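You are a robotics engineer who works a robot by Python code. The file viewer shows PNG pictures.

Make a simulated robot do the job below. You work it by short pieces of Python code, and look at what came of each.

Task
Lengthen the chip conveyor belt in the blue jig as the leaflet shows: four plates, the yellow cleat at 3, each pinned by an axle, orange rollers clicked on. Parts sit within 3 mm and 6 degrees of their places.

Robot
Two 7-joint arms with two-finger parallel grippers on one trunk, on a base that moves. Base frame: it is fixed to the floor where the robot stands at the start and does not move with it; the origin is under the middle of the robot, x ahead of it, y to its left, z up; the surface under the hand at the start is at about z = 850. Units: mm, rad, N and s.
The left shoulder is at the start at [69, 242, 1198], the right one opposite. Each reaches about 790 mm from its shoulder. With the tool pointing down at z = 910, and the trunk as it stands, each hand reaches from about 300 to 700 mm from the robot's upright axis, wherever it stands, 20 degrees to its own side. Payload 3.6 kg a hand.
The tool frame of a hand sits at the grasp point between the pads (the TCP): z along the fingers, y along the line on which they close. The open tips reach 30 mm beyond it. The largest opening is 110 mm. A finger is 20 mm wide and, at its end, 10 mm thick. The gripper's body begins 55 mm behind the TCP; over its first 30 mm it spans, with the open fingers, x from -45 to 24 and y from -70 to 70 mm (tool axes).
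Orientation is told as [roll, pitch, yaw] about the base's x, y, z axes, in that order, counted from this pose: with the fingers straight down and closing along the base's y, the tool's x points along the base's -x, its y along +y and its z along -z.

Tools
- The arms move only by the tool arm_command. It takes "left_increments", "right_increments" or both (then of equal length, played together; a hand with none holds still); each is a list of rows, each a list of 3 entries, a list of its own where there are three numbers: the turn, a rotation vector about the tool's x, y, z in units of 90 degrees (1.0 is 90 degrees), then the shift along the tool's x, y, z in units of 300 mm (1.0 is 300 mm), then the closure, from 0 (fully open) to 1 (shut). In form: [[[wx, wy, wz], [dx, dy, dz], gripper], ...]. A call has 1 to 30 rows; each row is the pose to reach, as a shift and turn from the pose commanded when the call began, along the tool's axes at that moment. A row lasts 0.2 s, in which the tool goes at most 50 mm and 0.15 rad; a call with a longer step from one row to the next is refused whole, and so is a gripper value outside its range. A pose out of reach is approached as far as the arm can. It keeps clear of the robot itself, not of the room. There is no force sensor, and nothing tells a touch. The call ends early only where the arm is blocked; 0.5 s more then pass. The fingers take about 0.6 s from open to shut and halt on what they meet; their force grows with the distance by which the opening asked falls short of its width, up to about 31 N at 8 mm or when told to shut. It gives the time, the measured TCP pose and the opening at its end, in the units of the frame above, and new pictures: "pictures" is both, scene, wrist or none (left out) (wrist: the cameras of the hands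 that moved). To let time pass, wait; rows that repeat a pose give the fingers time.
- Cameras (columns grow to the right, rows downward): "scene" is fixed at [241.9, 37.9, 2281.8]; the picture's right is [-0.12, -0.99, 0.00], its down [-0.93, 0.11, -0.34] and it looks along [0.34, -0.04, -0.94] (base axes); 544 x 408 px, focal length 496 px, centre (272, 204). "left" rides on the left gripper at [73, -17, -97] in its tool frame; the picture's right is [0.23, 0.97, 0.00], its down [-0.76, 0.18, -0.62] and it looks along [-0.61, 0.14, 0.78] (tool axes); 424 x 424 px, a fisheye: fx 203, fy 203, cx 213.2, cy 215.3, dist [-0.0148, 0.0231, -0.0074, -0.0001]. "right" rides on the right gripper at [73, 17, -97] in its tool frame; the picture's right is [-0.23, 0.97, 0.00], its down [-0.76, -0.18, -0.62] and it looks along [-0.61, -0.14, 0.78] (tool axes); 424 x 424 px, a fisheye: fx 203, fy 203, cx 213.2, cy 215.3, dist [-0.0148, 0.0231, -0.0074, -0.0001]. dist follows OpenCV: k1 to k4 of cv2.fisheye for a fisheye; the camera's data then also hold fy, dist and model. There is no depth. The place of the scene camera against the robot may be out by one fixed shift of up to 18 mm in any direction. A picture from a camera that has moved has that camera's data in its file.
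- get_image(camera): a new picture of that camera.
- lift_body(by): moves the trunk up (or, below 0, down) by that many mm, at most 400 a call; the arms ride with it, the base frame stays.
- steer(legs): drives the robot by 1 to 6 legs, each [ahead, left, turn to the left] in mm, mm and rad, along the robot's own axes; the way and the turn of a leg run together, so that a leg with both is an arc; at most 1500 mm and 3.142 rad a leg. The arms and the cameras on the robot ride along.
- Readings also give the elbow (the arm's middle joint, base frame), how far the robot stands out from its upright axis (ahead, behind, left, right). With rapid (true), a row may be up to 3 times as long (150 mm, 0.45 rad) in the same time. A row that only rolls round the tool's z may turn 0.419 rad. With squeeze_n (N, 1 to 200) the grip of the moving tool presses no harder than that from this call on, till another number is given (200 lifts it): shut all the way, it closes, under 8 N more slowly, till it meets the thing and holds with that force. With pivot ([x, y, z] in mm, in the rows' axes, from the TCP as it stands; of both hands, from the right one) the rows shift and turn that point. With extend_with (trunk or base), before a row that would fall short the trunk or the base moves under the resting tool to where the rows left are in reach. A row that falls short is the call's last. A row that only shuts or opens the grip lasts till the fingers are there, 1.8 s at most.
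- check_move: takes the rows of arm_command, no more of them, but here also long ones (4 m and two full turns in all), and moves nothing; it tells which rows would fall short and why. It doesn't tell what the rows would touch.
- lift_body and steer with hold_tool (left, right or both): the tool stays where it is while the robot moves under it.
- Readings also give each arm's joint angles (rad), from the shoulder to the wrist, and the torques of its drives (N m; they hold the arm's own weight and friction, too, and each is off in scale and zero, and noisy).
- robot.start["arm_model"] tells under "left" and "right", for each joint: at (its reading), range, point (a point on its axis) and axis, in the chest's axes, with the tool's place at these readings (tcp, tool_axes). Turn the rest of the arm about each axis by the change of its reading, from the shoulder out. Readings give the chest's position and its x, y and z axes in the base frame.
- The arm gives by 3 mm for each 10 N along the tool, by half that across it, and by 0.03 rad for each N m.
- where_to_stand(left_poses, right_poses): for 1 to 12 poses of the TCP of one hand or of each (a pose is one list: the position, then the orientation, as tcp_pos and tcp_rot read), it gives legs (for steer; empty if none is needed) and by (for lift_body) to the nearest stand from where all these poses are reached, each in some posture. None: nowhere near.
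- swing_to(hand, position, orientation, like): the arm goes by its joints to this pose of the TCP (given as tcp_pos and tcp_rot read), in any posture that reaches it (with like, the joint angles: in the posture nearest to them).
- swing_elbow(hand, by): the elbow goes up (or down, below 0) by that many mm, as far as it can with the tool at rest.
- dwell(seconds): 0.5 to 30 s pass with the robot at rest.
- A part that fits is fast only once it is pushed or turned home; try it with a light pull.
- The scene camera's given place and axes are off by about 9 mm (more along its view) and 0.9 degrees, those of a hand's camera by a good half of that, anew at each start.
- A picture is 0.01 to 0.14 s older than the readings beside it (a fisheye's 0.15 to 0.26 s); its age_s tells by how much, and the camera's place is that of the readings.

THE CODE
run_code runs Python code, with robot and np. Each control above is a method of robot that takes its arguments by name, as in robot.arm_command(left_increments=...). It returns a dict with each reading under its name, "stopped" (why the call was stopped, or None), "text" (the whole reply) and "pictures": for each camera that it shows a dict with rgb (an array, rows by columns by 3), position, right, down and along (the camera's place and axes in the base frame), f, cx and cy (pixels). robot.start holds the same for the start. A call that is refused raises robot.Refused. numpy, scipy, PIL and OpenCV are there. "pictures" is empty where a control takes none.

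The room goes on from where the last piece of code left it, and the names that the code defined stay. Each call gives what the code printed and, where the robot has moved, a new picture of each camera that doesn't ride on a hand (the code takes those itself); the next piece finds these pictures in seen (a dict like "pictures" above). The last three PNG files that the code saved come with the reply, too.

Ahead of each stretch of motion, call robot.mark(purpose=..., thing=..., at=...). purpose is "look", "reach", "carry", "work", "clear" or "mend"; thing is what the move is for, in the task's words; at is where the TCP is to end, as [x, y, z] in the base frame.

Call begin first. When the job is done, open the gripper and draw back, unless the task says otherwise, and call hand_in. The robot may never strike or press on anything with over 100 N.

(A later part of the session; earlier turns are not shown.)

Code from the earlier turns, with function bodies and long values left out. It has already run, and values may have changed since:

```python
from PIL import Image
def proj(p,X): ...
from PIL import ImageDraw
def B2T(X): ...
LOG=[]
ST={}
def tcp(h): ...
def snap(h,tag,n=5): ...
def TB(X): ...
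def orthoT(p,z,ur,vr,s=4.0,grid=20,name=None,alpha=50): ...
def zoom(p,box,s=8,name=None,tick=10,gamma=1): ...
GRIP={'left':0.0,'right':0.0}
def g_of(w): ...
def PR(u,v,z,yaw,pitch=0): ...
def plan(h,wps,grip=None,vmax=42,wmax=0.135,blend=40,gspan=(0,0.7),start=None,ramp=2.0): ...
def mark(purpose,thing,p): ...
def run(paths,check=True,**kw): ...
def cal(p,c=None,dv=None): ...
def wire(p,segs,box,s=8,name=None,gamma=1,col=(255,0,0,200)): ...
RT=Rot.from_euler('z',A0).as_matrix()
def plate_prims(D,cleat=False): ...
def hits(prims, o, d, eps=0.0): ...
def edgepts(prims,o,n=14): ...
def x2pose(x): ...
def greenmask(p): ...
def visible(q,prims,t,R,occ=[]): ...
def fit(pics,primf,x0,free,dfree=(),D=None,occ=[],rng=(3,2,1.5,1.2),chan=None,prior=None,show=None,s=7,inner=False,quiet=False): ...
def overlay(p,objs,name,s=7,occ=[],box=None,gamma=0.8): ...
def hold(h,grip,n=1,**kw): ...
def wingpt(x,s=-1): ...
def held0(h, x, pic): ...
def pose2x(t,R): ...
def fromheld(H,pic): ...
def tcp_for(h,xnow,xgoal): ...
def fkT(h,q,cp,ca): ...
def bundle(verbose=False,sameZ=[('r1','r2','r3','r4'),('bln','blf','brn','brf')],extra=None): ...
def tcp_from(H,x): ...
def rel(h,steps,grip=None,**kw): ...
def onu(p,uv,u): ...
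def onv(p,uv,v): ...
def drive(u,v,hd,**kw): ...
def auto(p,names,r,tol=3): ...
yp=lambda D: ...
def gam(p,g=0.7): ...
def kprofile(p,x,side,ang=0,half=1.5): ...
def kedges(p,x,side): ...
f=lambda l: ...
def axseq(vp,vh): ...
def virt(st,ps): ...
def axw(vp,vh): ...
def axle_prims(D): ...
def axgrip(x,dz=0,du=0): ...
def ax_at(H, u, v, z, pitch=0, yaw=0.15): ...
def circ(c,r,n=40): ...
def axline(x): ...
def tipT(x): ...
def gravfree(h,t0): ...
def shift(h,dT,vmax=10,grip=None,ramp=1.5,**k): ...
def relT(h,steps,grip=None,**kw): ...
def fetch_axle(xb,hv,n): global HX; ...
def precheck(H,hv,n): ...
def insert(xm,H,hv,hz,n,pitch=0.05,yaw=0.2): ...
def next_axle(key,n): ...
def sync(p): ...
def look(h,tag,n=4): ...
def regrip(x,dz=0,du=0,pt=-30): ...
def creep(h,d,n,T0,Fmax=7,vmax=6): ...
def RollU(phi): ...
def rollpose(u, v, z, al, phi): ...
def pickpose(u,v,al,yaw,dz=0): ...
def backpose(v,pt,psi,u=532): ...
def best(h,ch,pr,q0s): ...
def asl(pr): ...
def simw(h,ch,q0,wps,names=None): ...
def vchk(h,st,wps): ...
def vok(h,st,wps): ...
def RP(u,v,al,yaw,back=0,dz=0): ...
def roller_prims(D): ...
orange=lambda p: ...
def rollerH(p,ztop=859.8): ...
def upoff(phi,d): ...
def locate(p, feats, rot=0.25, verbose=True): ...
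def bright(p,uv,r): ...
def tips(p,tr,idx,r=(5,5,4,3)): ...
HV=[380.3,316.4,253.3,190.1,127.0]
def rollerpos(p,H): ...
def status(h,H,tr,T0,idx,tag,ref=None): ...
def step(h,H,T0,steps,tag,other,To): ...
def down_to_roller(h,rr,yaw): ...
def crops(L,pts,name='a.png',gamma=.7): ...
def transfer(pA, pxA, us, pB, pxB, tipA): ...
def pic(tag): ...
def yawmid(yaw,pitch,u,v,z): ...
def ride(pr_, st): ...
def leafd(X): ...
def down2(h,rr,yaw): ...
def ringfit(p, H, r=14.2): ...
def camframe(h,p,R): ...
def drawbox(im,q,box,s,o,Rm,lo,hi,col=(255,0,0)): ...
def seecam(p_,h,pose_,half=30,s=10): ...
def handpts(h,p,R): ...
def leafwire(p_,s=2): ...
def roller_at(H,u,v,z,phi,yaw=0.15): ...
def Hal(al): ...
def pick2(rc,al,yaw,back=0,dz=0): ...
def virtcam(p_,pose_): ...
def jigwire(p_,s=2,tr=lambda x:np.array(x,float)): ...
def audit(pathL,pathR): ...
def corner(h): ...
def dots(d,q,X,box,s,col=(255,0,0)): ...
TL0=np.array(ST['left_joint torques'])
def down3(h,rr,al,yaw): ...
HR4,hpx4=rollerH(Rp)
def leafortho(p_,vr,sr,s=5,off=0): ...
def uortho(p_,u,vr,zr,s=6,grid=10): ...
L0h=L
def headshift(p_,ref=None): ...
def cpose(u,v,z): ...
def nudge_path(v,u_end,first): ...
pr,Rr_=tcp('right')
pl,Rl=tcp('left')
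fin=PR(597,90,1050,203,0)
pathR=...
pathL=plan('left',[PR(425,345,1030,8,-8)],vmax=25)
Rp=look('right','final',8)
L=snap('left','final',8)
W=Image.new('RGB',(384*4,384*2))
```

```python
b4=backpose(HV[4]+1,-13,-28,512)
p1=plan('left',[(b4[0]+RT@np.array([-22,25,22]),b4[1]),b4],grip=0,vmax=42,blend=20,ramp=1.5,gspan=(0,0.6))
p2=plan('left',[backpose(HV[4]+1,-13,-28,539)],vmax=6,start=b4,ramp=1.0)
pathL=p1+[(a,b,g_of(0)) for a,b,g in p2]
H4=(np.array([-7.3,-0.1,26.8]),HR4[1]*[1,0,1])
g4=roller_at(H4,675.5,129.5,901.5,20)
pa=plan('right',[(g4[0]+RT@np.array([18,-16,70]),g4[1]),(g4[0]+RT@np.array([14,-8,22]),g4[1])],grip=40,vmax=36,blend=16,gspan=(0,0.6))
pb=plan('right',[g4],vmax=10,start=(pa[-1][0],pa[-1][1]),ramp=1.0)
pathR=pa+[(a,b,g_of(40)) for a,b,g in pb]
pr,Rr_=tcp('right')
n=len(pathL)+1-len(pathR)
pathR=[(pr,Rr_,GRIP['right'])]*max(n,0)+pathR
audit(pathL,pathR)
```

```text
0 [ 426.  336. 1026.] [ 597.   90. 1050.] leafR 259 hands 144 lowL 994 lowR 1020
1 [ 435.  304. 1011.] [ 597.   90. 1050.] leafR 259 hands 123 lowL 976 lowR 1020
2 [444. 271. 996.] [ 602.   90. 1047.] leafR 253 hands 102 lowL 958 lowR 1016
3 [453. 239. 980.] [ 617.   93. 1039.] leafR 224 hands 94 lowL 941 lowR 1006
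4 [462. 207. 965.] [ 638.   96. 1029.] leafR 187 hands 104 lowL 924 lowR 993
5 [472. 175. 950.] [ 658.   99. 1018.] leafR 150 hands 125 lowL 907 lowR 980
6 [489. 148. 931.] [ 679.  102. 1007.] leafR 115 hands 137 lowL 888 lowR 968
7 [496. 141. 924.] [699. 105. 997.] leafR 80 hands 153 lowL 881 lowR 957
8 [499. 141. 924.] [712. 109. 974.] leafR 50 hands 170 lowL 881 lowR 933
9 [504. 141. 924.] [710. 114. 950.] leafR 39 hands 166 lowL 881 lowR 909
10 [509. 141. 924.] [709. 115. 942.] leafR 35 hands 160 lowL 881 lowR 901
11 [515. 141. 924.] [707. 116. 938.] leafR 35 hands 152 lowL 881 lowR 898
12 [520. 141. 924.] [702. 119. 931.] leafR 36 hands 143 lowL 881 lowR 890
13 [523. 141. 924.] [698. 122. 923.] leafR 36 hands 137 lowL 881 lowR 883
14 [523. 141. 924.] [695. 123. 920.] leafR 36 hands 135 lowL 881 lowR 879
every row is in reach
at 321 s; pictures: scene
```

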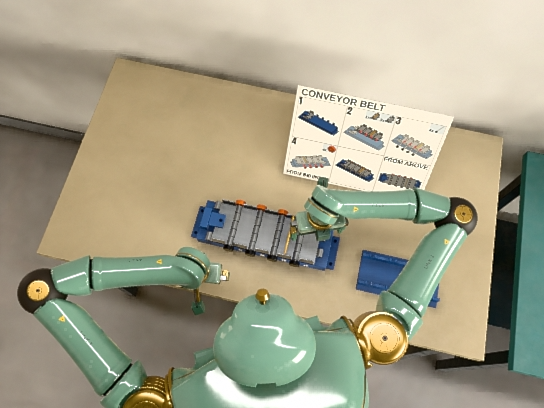

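```python
mark('mend','orange roller 4',g4[0])
run({'left':pathL,'right':pathR})
Rp=look('right','re4');L=snap('left','re4');sync(L)
print('left corner',corner('left'),'F',gravfree('left',TL0),'grip centre',rollerpos(Rp,H4))
q=cal(Rp);print('expected hole px',proj(q,q['tp']+q['tR']@(H4[0]+5.8*H4[1])))
zoom(Rp,(150,140,290,250),7,'b.png',gamma=.8)
ringfit(Rp,H4).save('a.png')
TR0=np.array(ST['right_joint torques'])
```

```text
t 324.7 rows 15 chest [242.0, 38.9, 1201.2]
left T [515.6 137.8 922.7] rpy [-28.71 -10.54   5.57] w 0.2 q [1.422, 0.105, -1.674, 1.887, 1.511, -1.187, 1.679] tq [16.45, 1.33, 11.38, -4.63, -3.25, -0.06, 0.01]
right T [696.2 121.7 919.1] rpy [ -23.03  -28.71 -167.93] w 39.7 q [1.388, 0.904, -1.496, 1.478, -1.607, 1.66, 0.375] tq [19.14, 1.95, 8.3, 0.64, 0.49, 0.29, 0.0]
left corner [531.07555213 124.76319974 899.99928213] F [20.6 -0.  -0.4] grip centre [676.15415154 130.22801284 901.04952406]
expected hole px [219.73250826 190.04619306]
at 325 s; pictures: scene, b.png, a.png
```

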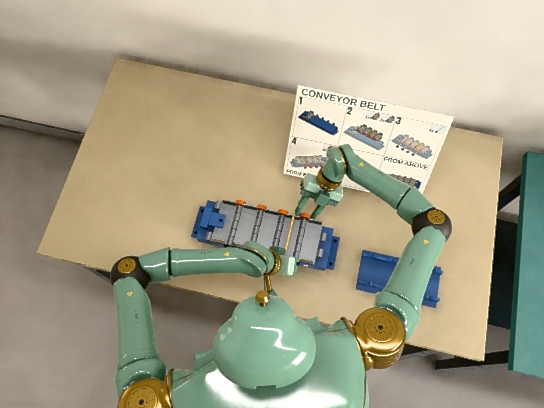

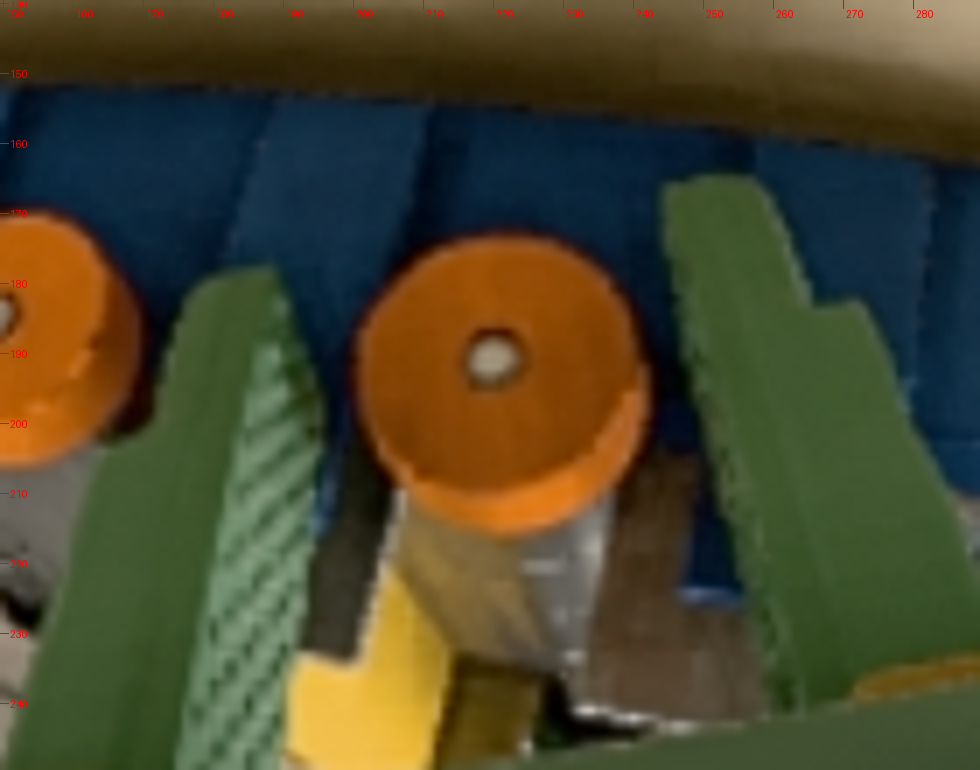

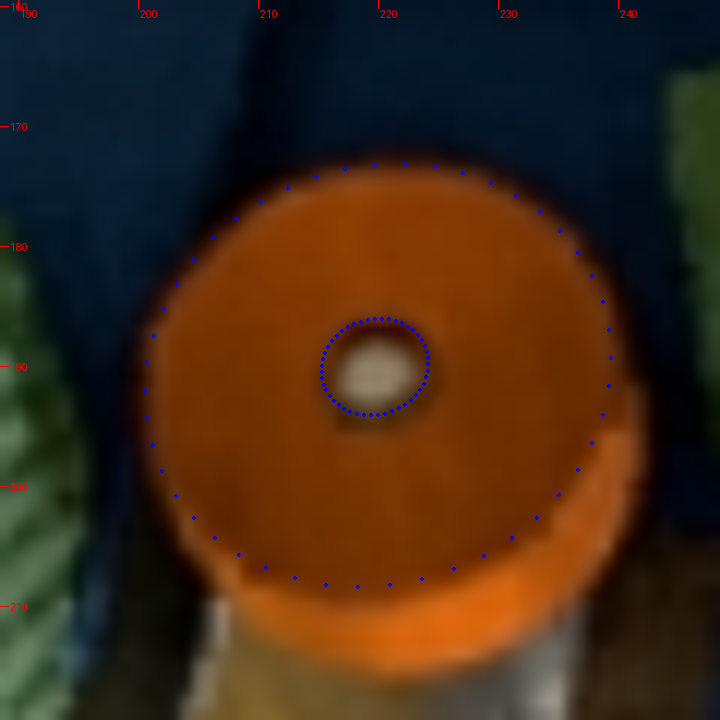

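```python
hold('right',0)
Rp=step('right',H4,TR0,[[4,0,0],[9,0,0],[12.5,0,0],[12.5,0,0],[9,0,0],[4,0,0]],'re4b','left',TL0)
zoom(Rp,(165,150,275,230),8,'a.png',gamma=.7)
```

```text
right T [696.2 121.3 919.1] rpy [ -22.98  -28.48 -167.87] w 28.2 q [1.388, 0.906, -1.496, 1.482, -1.607, 1.658, 0.377] tq [19.35, 2.86, 8.23, 1.58, 0.54, 0.34, 0.02]
right T [700.6 121.8 919.3] rpy [ -22.92  -28.48 -167.98] w 28.2 q [1.393, 0.899, -1.496, 1.463, -1.611, 1.667, 0.365] tq [19.41, 2.6, 8.76, 1.42, 0.71, 0.56, -0.06]
F [-0.2  0.4  1.7] roller [680.29 130.15 901.94] | other F [21.1 -0.2 -0.1] [515.6 137.7 922.6]
at 328 s; pictures: scene, a.png
```

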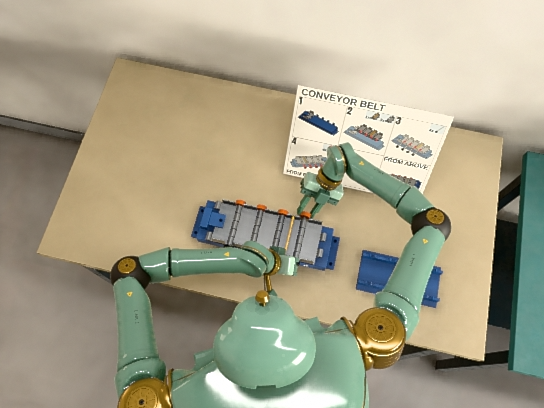

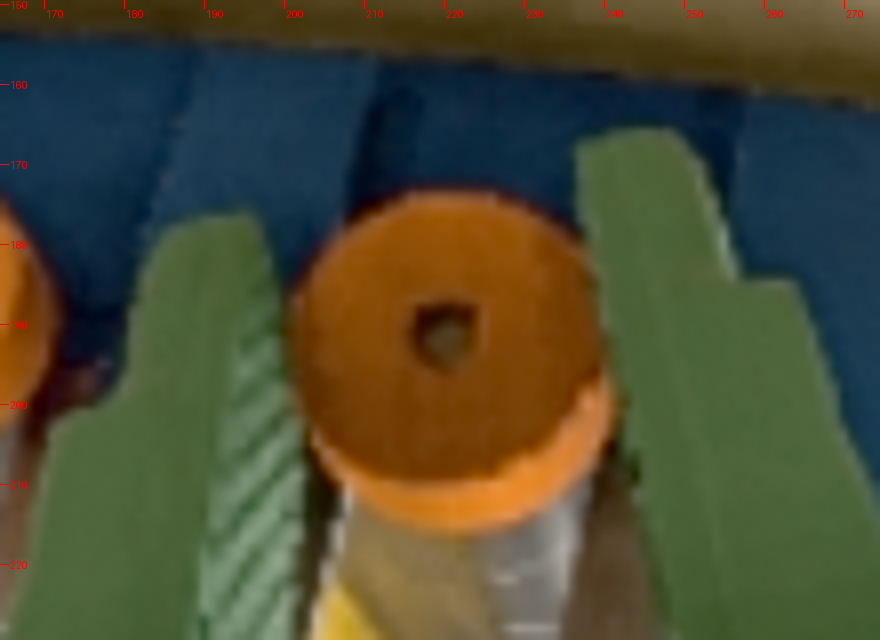

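```python
pr,Rr_=tcp('right')
mark('work','orange roller 4',pr+RT@np.array([-6,0,0]))
Rp=step('right',H4,TR0,[[-3,0,0],[-7,0,0],[-10.5,0,0],[-13.3,0,0]],'re4c','left',TL0)
zoom(Rp,(207,178,231,202),16,'a.png',tick=5,gamma=.7)
```

```text
right T [695.  120.7 920. ] rpy [ -22.98  -27.85 -168.39] w 28.2 q [1.384, 0.922, -1.485, 1.518, -1.616, 1.637, 0.412] tq [13.15, -1.67, 4.71, 8.75, 3.07, 3.68, -0.03]
F [-23.7  -3.    0.3] roller [675.25 128.89 902.25] | other F [25.5 -0.5 -0.4] [516.2 137.5 923.3]
at 330 s; pictures: scene, a.png
```

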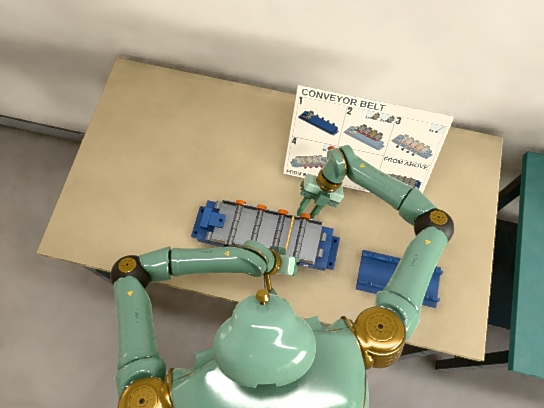

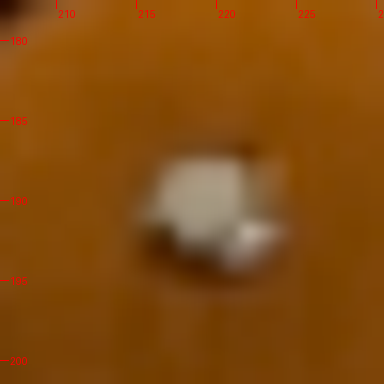

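```python
Rp=step('right',H4,TR0,[[4,0,0],[8,0,0],[11.4,0,0]],'re4d','left',TL0)
zoom(Rp,(207,178,231,202),16,'a.png',tick=5,gamma=.7)
```

```text
right T [695.2 121.3 918.4] rpy [ -23.03  -28.71 -167.93] w 28.2 q [1.384, 0.906, -1.492, 1.482, -1.609, 1.658, 0.38] tq [21.36, 2.89, 8.65, -0.97, -0.15, -0.44, -0.08]
F [ 5.6  1.4 -1.2] roller [675.29 129.29 900.73] | other F [19.2  1.2  1.4] [514.4 136.5 924.6]
at 331 s; pictures: scene, a.png
```

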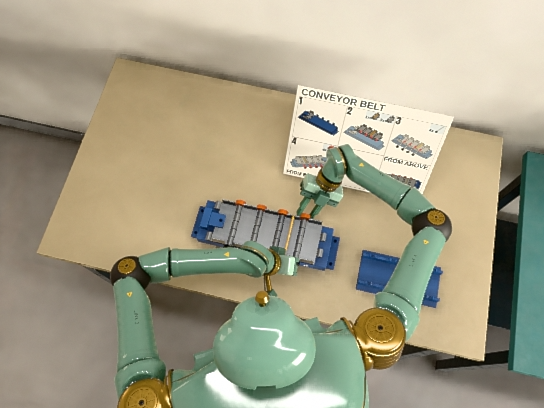

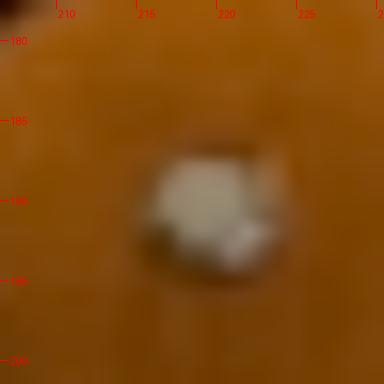

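```python
Rp=step('right',H4,TR0,[[0.8,0,0]],'re4e','left',TL0)
W=Image.new('RGB',(384*4,384))
for i,t in enumerate(['re4','re4c','re4d','re4e']): W.paste(zoom(pic(t),(207,178,231,202),16,tick=5,gamma=.7),(384*i,0))
W.save('a.png')
```

```text
right T [695.3 121.6 918.3] rpy [ -23.15  -28.88 -167.76] w 28.2 q [1.386, 0.901, -1.494, 1.473, -1.607, 1.665, 0.372] tq [22.6, 3.57, 9.12, -2.2, -0.67, -1.4, -0.11]
F [10.5  3.9 -2.3] roller [675.57 129.55 901.45] | other F [19.2  0.1  0.6] [514.3 136.4 924.8]
at 332 s; pictures: scene, a.png
```

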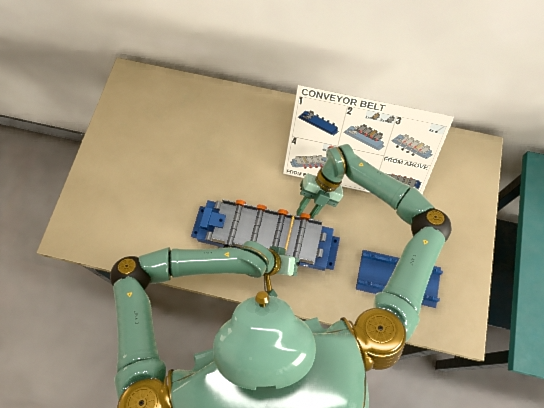

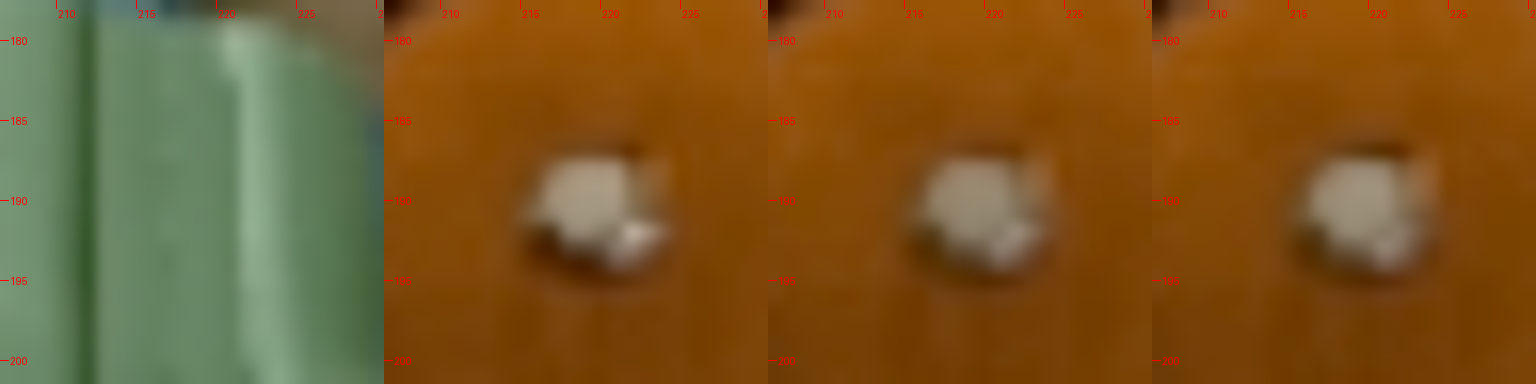

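```python
pr,Rr_=tcp('right')
mark('clear','orange roller 4',pr+RT@np.array([17,-3,9]))
relT('right',[[-3.3,0,0]])
hold('right',38,n=2)
Rp=look('right','re4f')
W=Image.new('RGB',(384*3,384))
for i,p_ in enumerate([[x for x in LOG if x['tag']=='re4' and x['hand']=='right'][-1],Rp,pic('pinch3')]): W.paste(zoom(p_,(207,178,231,202),16,tick=5,gamma=.7),(384*i,0))
W.save('a.png')
print(corner('right'))
```

```text
right T [695.2 121.4 918.3] rpy [ -23.09  -28.76 -167.81] w 28.2 q [1.384, 0.904, -1.492, 1.48, -1.607, 1.66, 0.377] tq [18.71, 3.14, 8.34, 0.14, -0.03, -0.32, 0.0]
right T [695.9 121.5 918.3] rpy [ -23.15  -28.65 -167.93] w 38.2 q [1.386, 0.906, -1.492, 1.482, -1.609, 1.66, 0.377] tq [19.5, 2.4, 7.98, 1.67, 0.51, 0.33, -0.04]
[672.46929621 129.73284254 899.20419141]
at 334 s; pictures: scene, a.png
```

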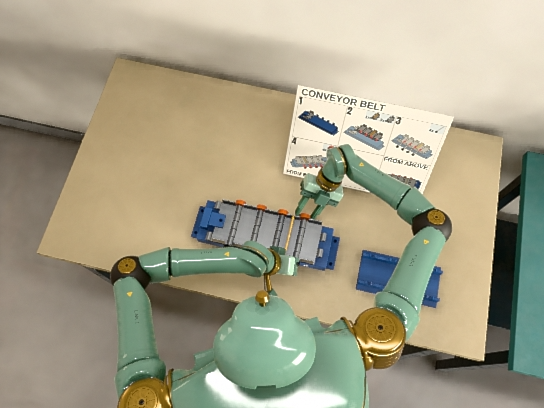

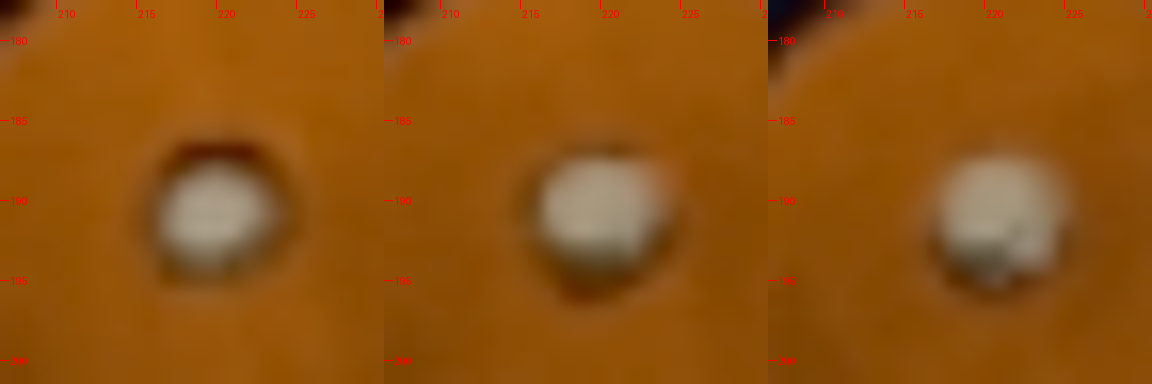

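```python
pp=[proj(cal(Rp),TB([677.8,HV[i]+2.7,901.5])) for i in range(1,4)]
px=[bright(Rp,c,r_) for c,r_ in zip(pp,(3,3,4))];print(pp,px)
crops(Rp,px)
fe=[([678,HV[i+1],900.1],px[i]) for i in range(3)]+[([681.01,HV[4],900.1],np.array([219.5,190.3]))]
tr8,z=locate(Rp,fe);print(tr8([681,HV[4],900.1]),rollerpos(Rp,H4))
```

```text
[array([ 66.55959083, 177.17633961]), array([ 98.74593671, 179.80663086]), array([147.90835503, 184.62474293])] [array([ 66.83378866, 177.1829617 ]), array([ 98.93126673, 179.79651216]), array([147.43953627, 184.07660784])]
shift [-0.08  2.67  1.17  0.16  0.01  0.24  0.  ] sd [0.52 0.41 0.29 0.14 0.25 0.21 1.5 ] res [-0.2  0.  -0.2 -0.2  0.4 -0.1 -0.2  0.2]
[681.44238595 129.70023772 900.92037757] [676.0843837  129.31346729 900.71920522]
at 334 s; pictures: a.png
```

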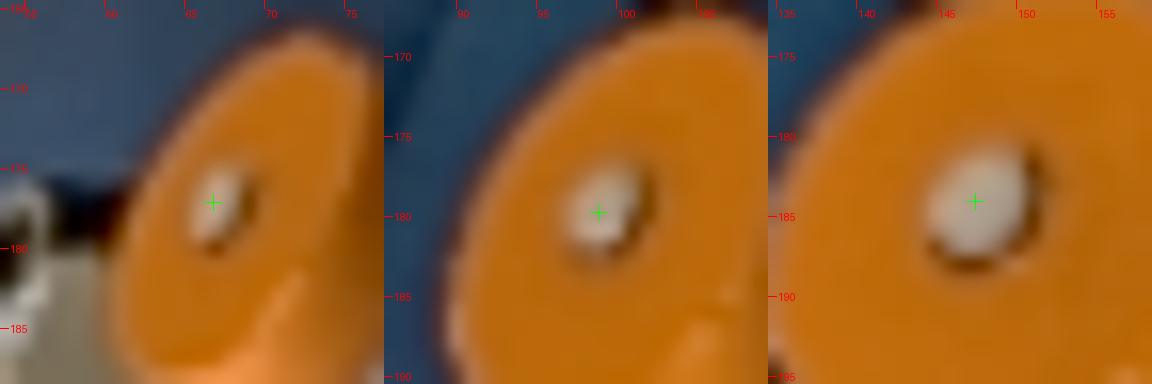

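```python
pl,Rl=tcp('left');pr,Rr_=tcp('right')
q0=cal(L0h);obs=(q0['tp']+RT@np.array([-7.5,0,0]),q0['tR']@Rl.T@backpose(HV[4],-13,-28)[1].T.T@Rl.T@Rl if False else PR(0,0,0,0,-15)[1])
pathL=plan('left',[(pl+RT@np.array([-14,0,0]),Rl)],vmax=8,ramp=1.0)
pathL+=plan('left',[(pl+RT@np.array([-32,0,4]),Rl),obs],start=(pathL[-1][0],pathL[-1][1]),grip=110,vmax=36,blend=14,gspan=(0.45,1.0),ramp=1.5)
pa=plan('right',[cpose(691,128,904)],vmax=12,ramp=1.0)
pa+=[(*cpose(691,129,902.5),g_of(12)),(*cpose(690.5,129.7,901.2),g_of(0)),(*cpose(690,129.7,901),g_of(0))]
pb=plan('right',[cpose(681.2,129.7,901)],vmax=5,start=cpose(690,129.7,901),ramp=1.0)
pathR=pa+[(a,b,g_of(0)) for a,b,g in pb]
audit(pathL,pathR)
mark('work','axle 4',pathR[-1][0])
run({'left':pathL,'right':pathR})
Rp=look('right','push4');L=snap('left','heads7',8)
print('corner',corner('right'),'heads moved',headshift(L))
zoom(L,(80,110,300,230),6,'a.png',gamma=.7)
```

```text
0 [511. 136. 925.] [701. 122. 920.] leafR 31 hands 152 lowL 881 lowR 880
1 [504. 136. 925.] [710. 121. 922.] leafR 25 hands 167 lowL 881 lowR 882
2 [500. 136. 925.] [715. 121. 924.] leafR 21 hands 174 lowL 881 lowR 883
3 [490. 137. 927.] [715. 122. 922.] leafR 21 hands 185 lowL 884 lowR 882
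4 [480. 160. 946.] [714. 123. 921.] leafR 20 hands 195 lowL 904 lowR 880
5 [476. 187. 965.] [714. 123. 921.] leafR 21 hands 200 lowL 926 lowR 880
6 [473. 214. 984.] [711. 123. 921.] leafR 22 hands 203 lowL 948 lowR 880
7 [ 470.  241. 1003.] [707. 123. 921.] leafR 26 hands 205 lowL 970 lowR 880
8 [ 469.  250. 1009.] [705. 123. 921.] leafR 28 hands 206 lowL 978 lowR 880
every row is in reach
t 336.8 rows 9 chest [243.8, 38.2, 1200.3]
left T [ 474.5  252.5 1009.1] rpy [  0.11 -15.87   0.82] w 109.7 q [1.902, 0.216, -1.751, 2.204, 1.829, -1.58, 1.988] tq [11.99, 1.0, 6.02, -0.72, -0.14, -0.09, -0.07]
right T [704.8 121.2 920.9] rpy [ -23.26  -28.53 -168.1 ] w 0.0 q [1.395, 0.899, -1.491, 1.457, -1.613, 1.672, 0.361] tq [19.94, 2.4, 8.35, 1.64, 0.63, 0.49, 0.05]
corner [681.13726598 129.92525492 901.70639569] heads moved [2.8 3.1 2.6 1.8]
at 337 s; pictures: scene, a.png
```

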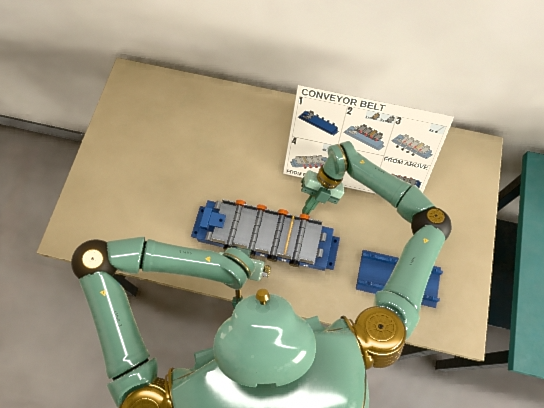

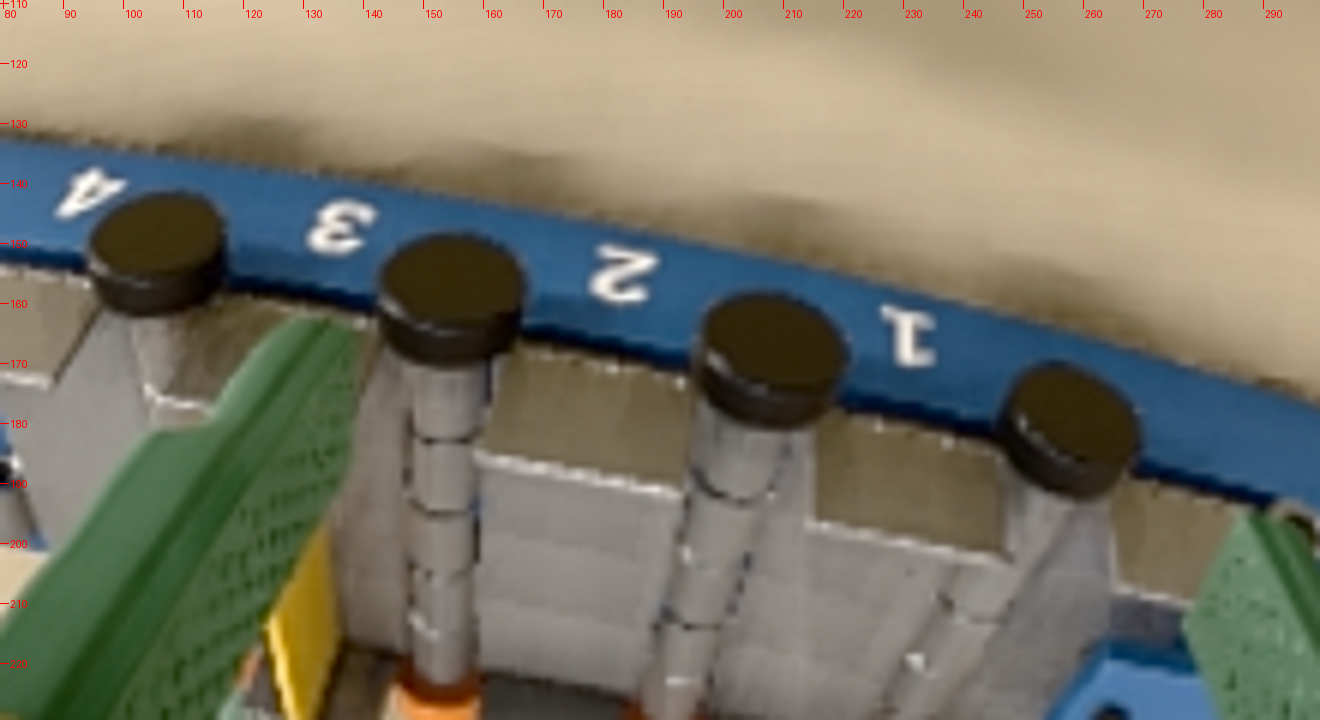

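```python
pr,Rr_=tcp('right');pl,Rl=tcp('left')
fin=PR(597,90,1050,203,0)
st0=(pr+RT@np.array([-0.9,0,0]),Rr_)
pathR=[(*st0,g_of(0))]*2+plan('right',[(pr+RT@np.array([14,-6,22]),Rr_),(pr+RT@np.array([6,-12,88]),Rr_),fin],start=st0,grip=110,vmax=40,blend=14,gspan=(0.4,0.95))
pathL=plan('left',[PR(425,345,1030,8,-8)],vmax=25)
audit(pathL,pathR)
mark('clear','conveyor belt',fin[0])
run({'left':pathL,'right':pathR})
Rp=look('right','final2',8);L=snap('left','final2',8)
orthoT(cal(Rp),900.3,(510,700),(20,430),4,50,'a.png')
zoom(Rp,(40,55,220,100),9,'b.png',gamma=.8)
```

```text
0 [ 472.  257. 1010.] [704. 123. 921.] leafR 30 hands 202 lowL 979 lowR 881
1 [ 465.  271. 1013.] [704. 123. 921.] leafR 30 hands 210 lowL 982 lowR 881
2 [ 455.  289. 1017.] [709. 121. 929.] leafR 29 hands 224 lowL 986 lowR 888
3 [ 445.  308. 1022.] [717. 116. 954.] leafR 35 hands 241 lowL 990 lowR 913
4 [ 435.  326. 1026.] [713. 113. 990.] leafR 58 hands 249 lowL 995 lowR 950
5 [ 427.  340. 1029.] [ 698.  108. 1014.] leafR 90 hands 242 lowL 998 lowR 974
6 [ 425.  345. 1030.] [ 678.  105. 1021.] leafR 122 hands 221 lowL 999 lowR 982
7 [ 425.  345. 1030.] [ 658.  101. 1028.] leafR 155 hands 198 lowL 999 lowR 990
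8 [ 425.  345. 1030.] [ 637.   97. 1036.] leafR 190 hands 179 lowL 999 lowR 1000
9 [ 425.  345. 1030.] [ 617.   94. 1043.] leafR 226 hands 164 lowL 999 lowR 1010
10 [ 425.  345. 1030.] [ 602.   91. 1048.] leafR 253 hands 152 lowL 999 lowR 1017
11 [ 425.  345. 1030.] [ 597.   90. 1050.] leafR 259 hands 148 lowL 999 lowR 1020
every row is in reach
t 340.3 rows 12 chest [243.7, 38.3, 1200.5]
left T [ 426.5  344.2 1027.6] rpy [ 0.17 -8.08  7.64] w 109.7 q [1.974, 0.559, -1.758, 2.339, 2.049, -1.623, 1.871] tq [11.42, 0.18, 5.72, -0.92, 0.01, 0.05, -0.04]
right T [ 597.8   89.4 1049. ] rpy [   0.11   -0.06 -157.15] w 109.6 q [1.845, 0.998, -1.567, 2.297, -2.08, 1.97, 0.78] tq [14.34, -0.94, 7.56, -0.64, 0.06, 0.0, 0.03]
at 341 s; pictures: scene, a.png, b.png
```

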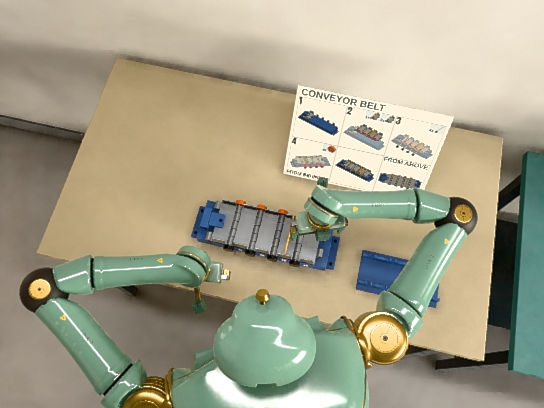

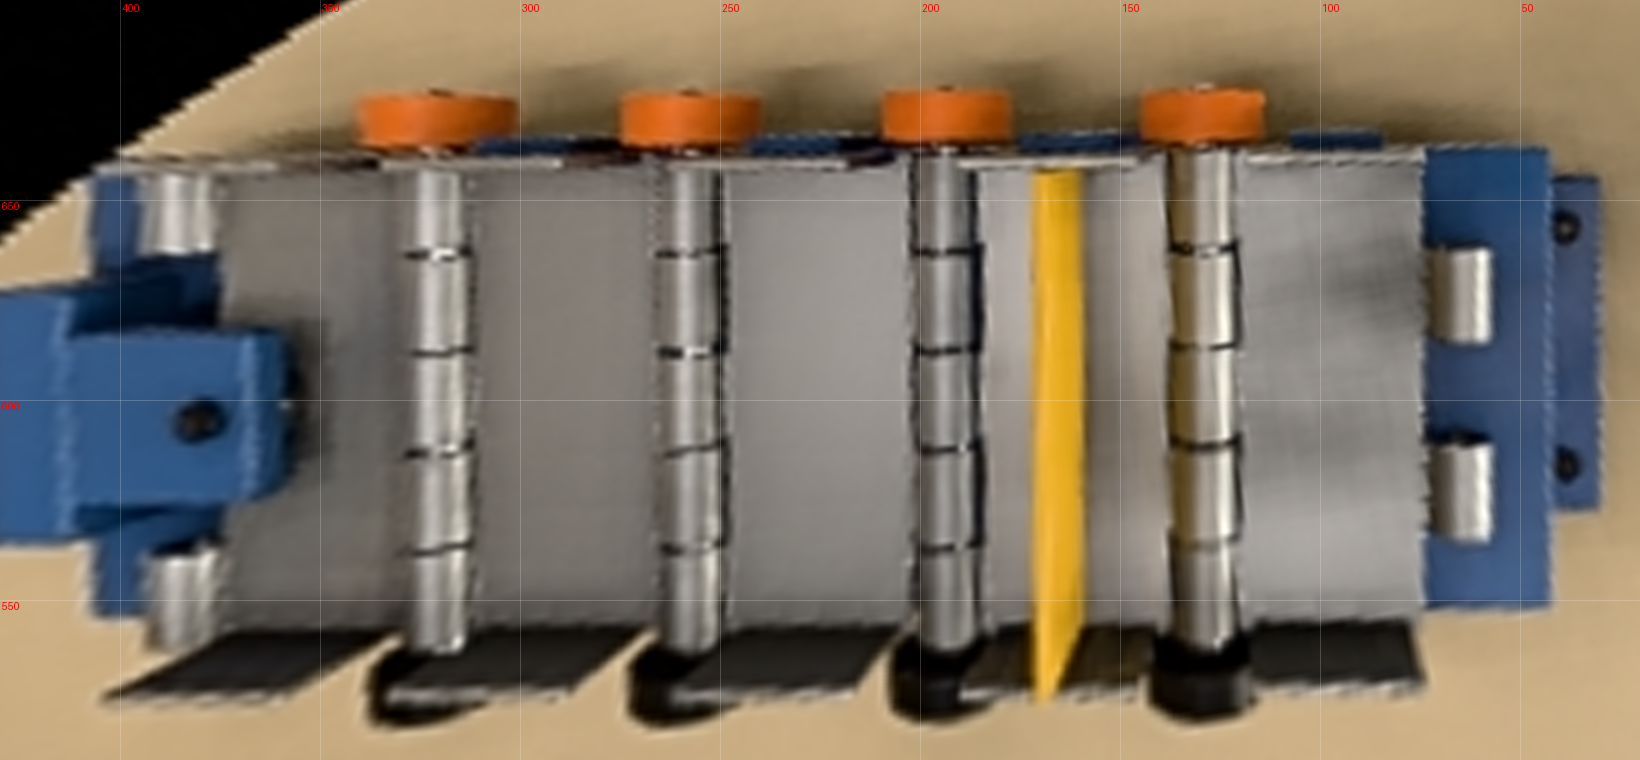

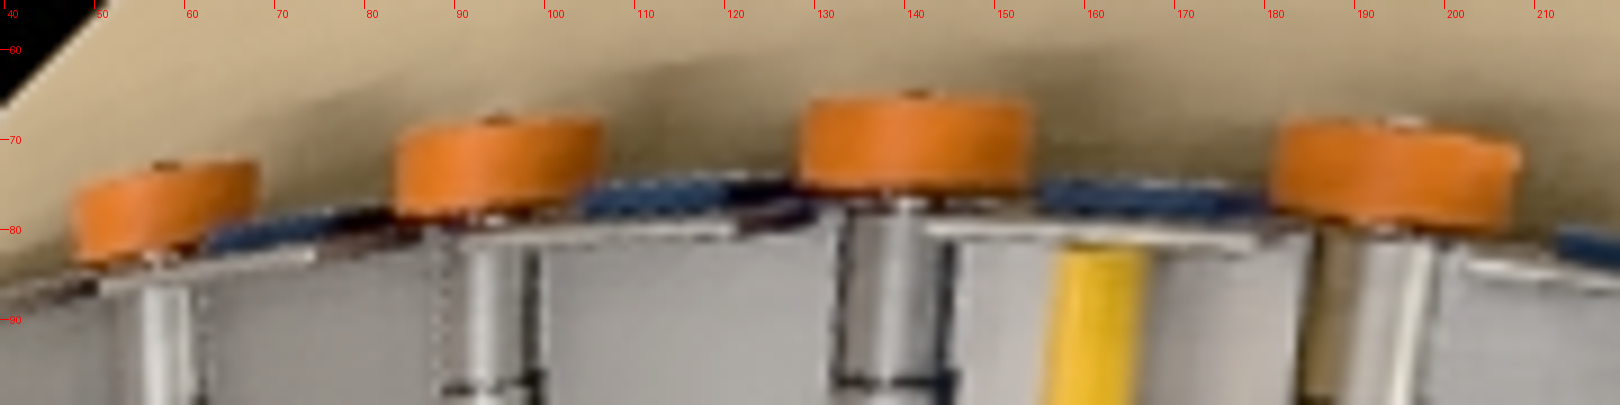

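Request:
hand_in()

```text
Handed in.
```

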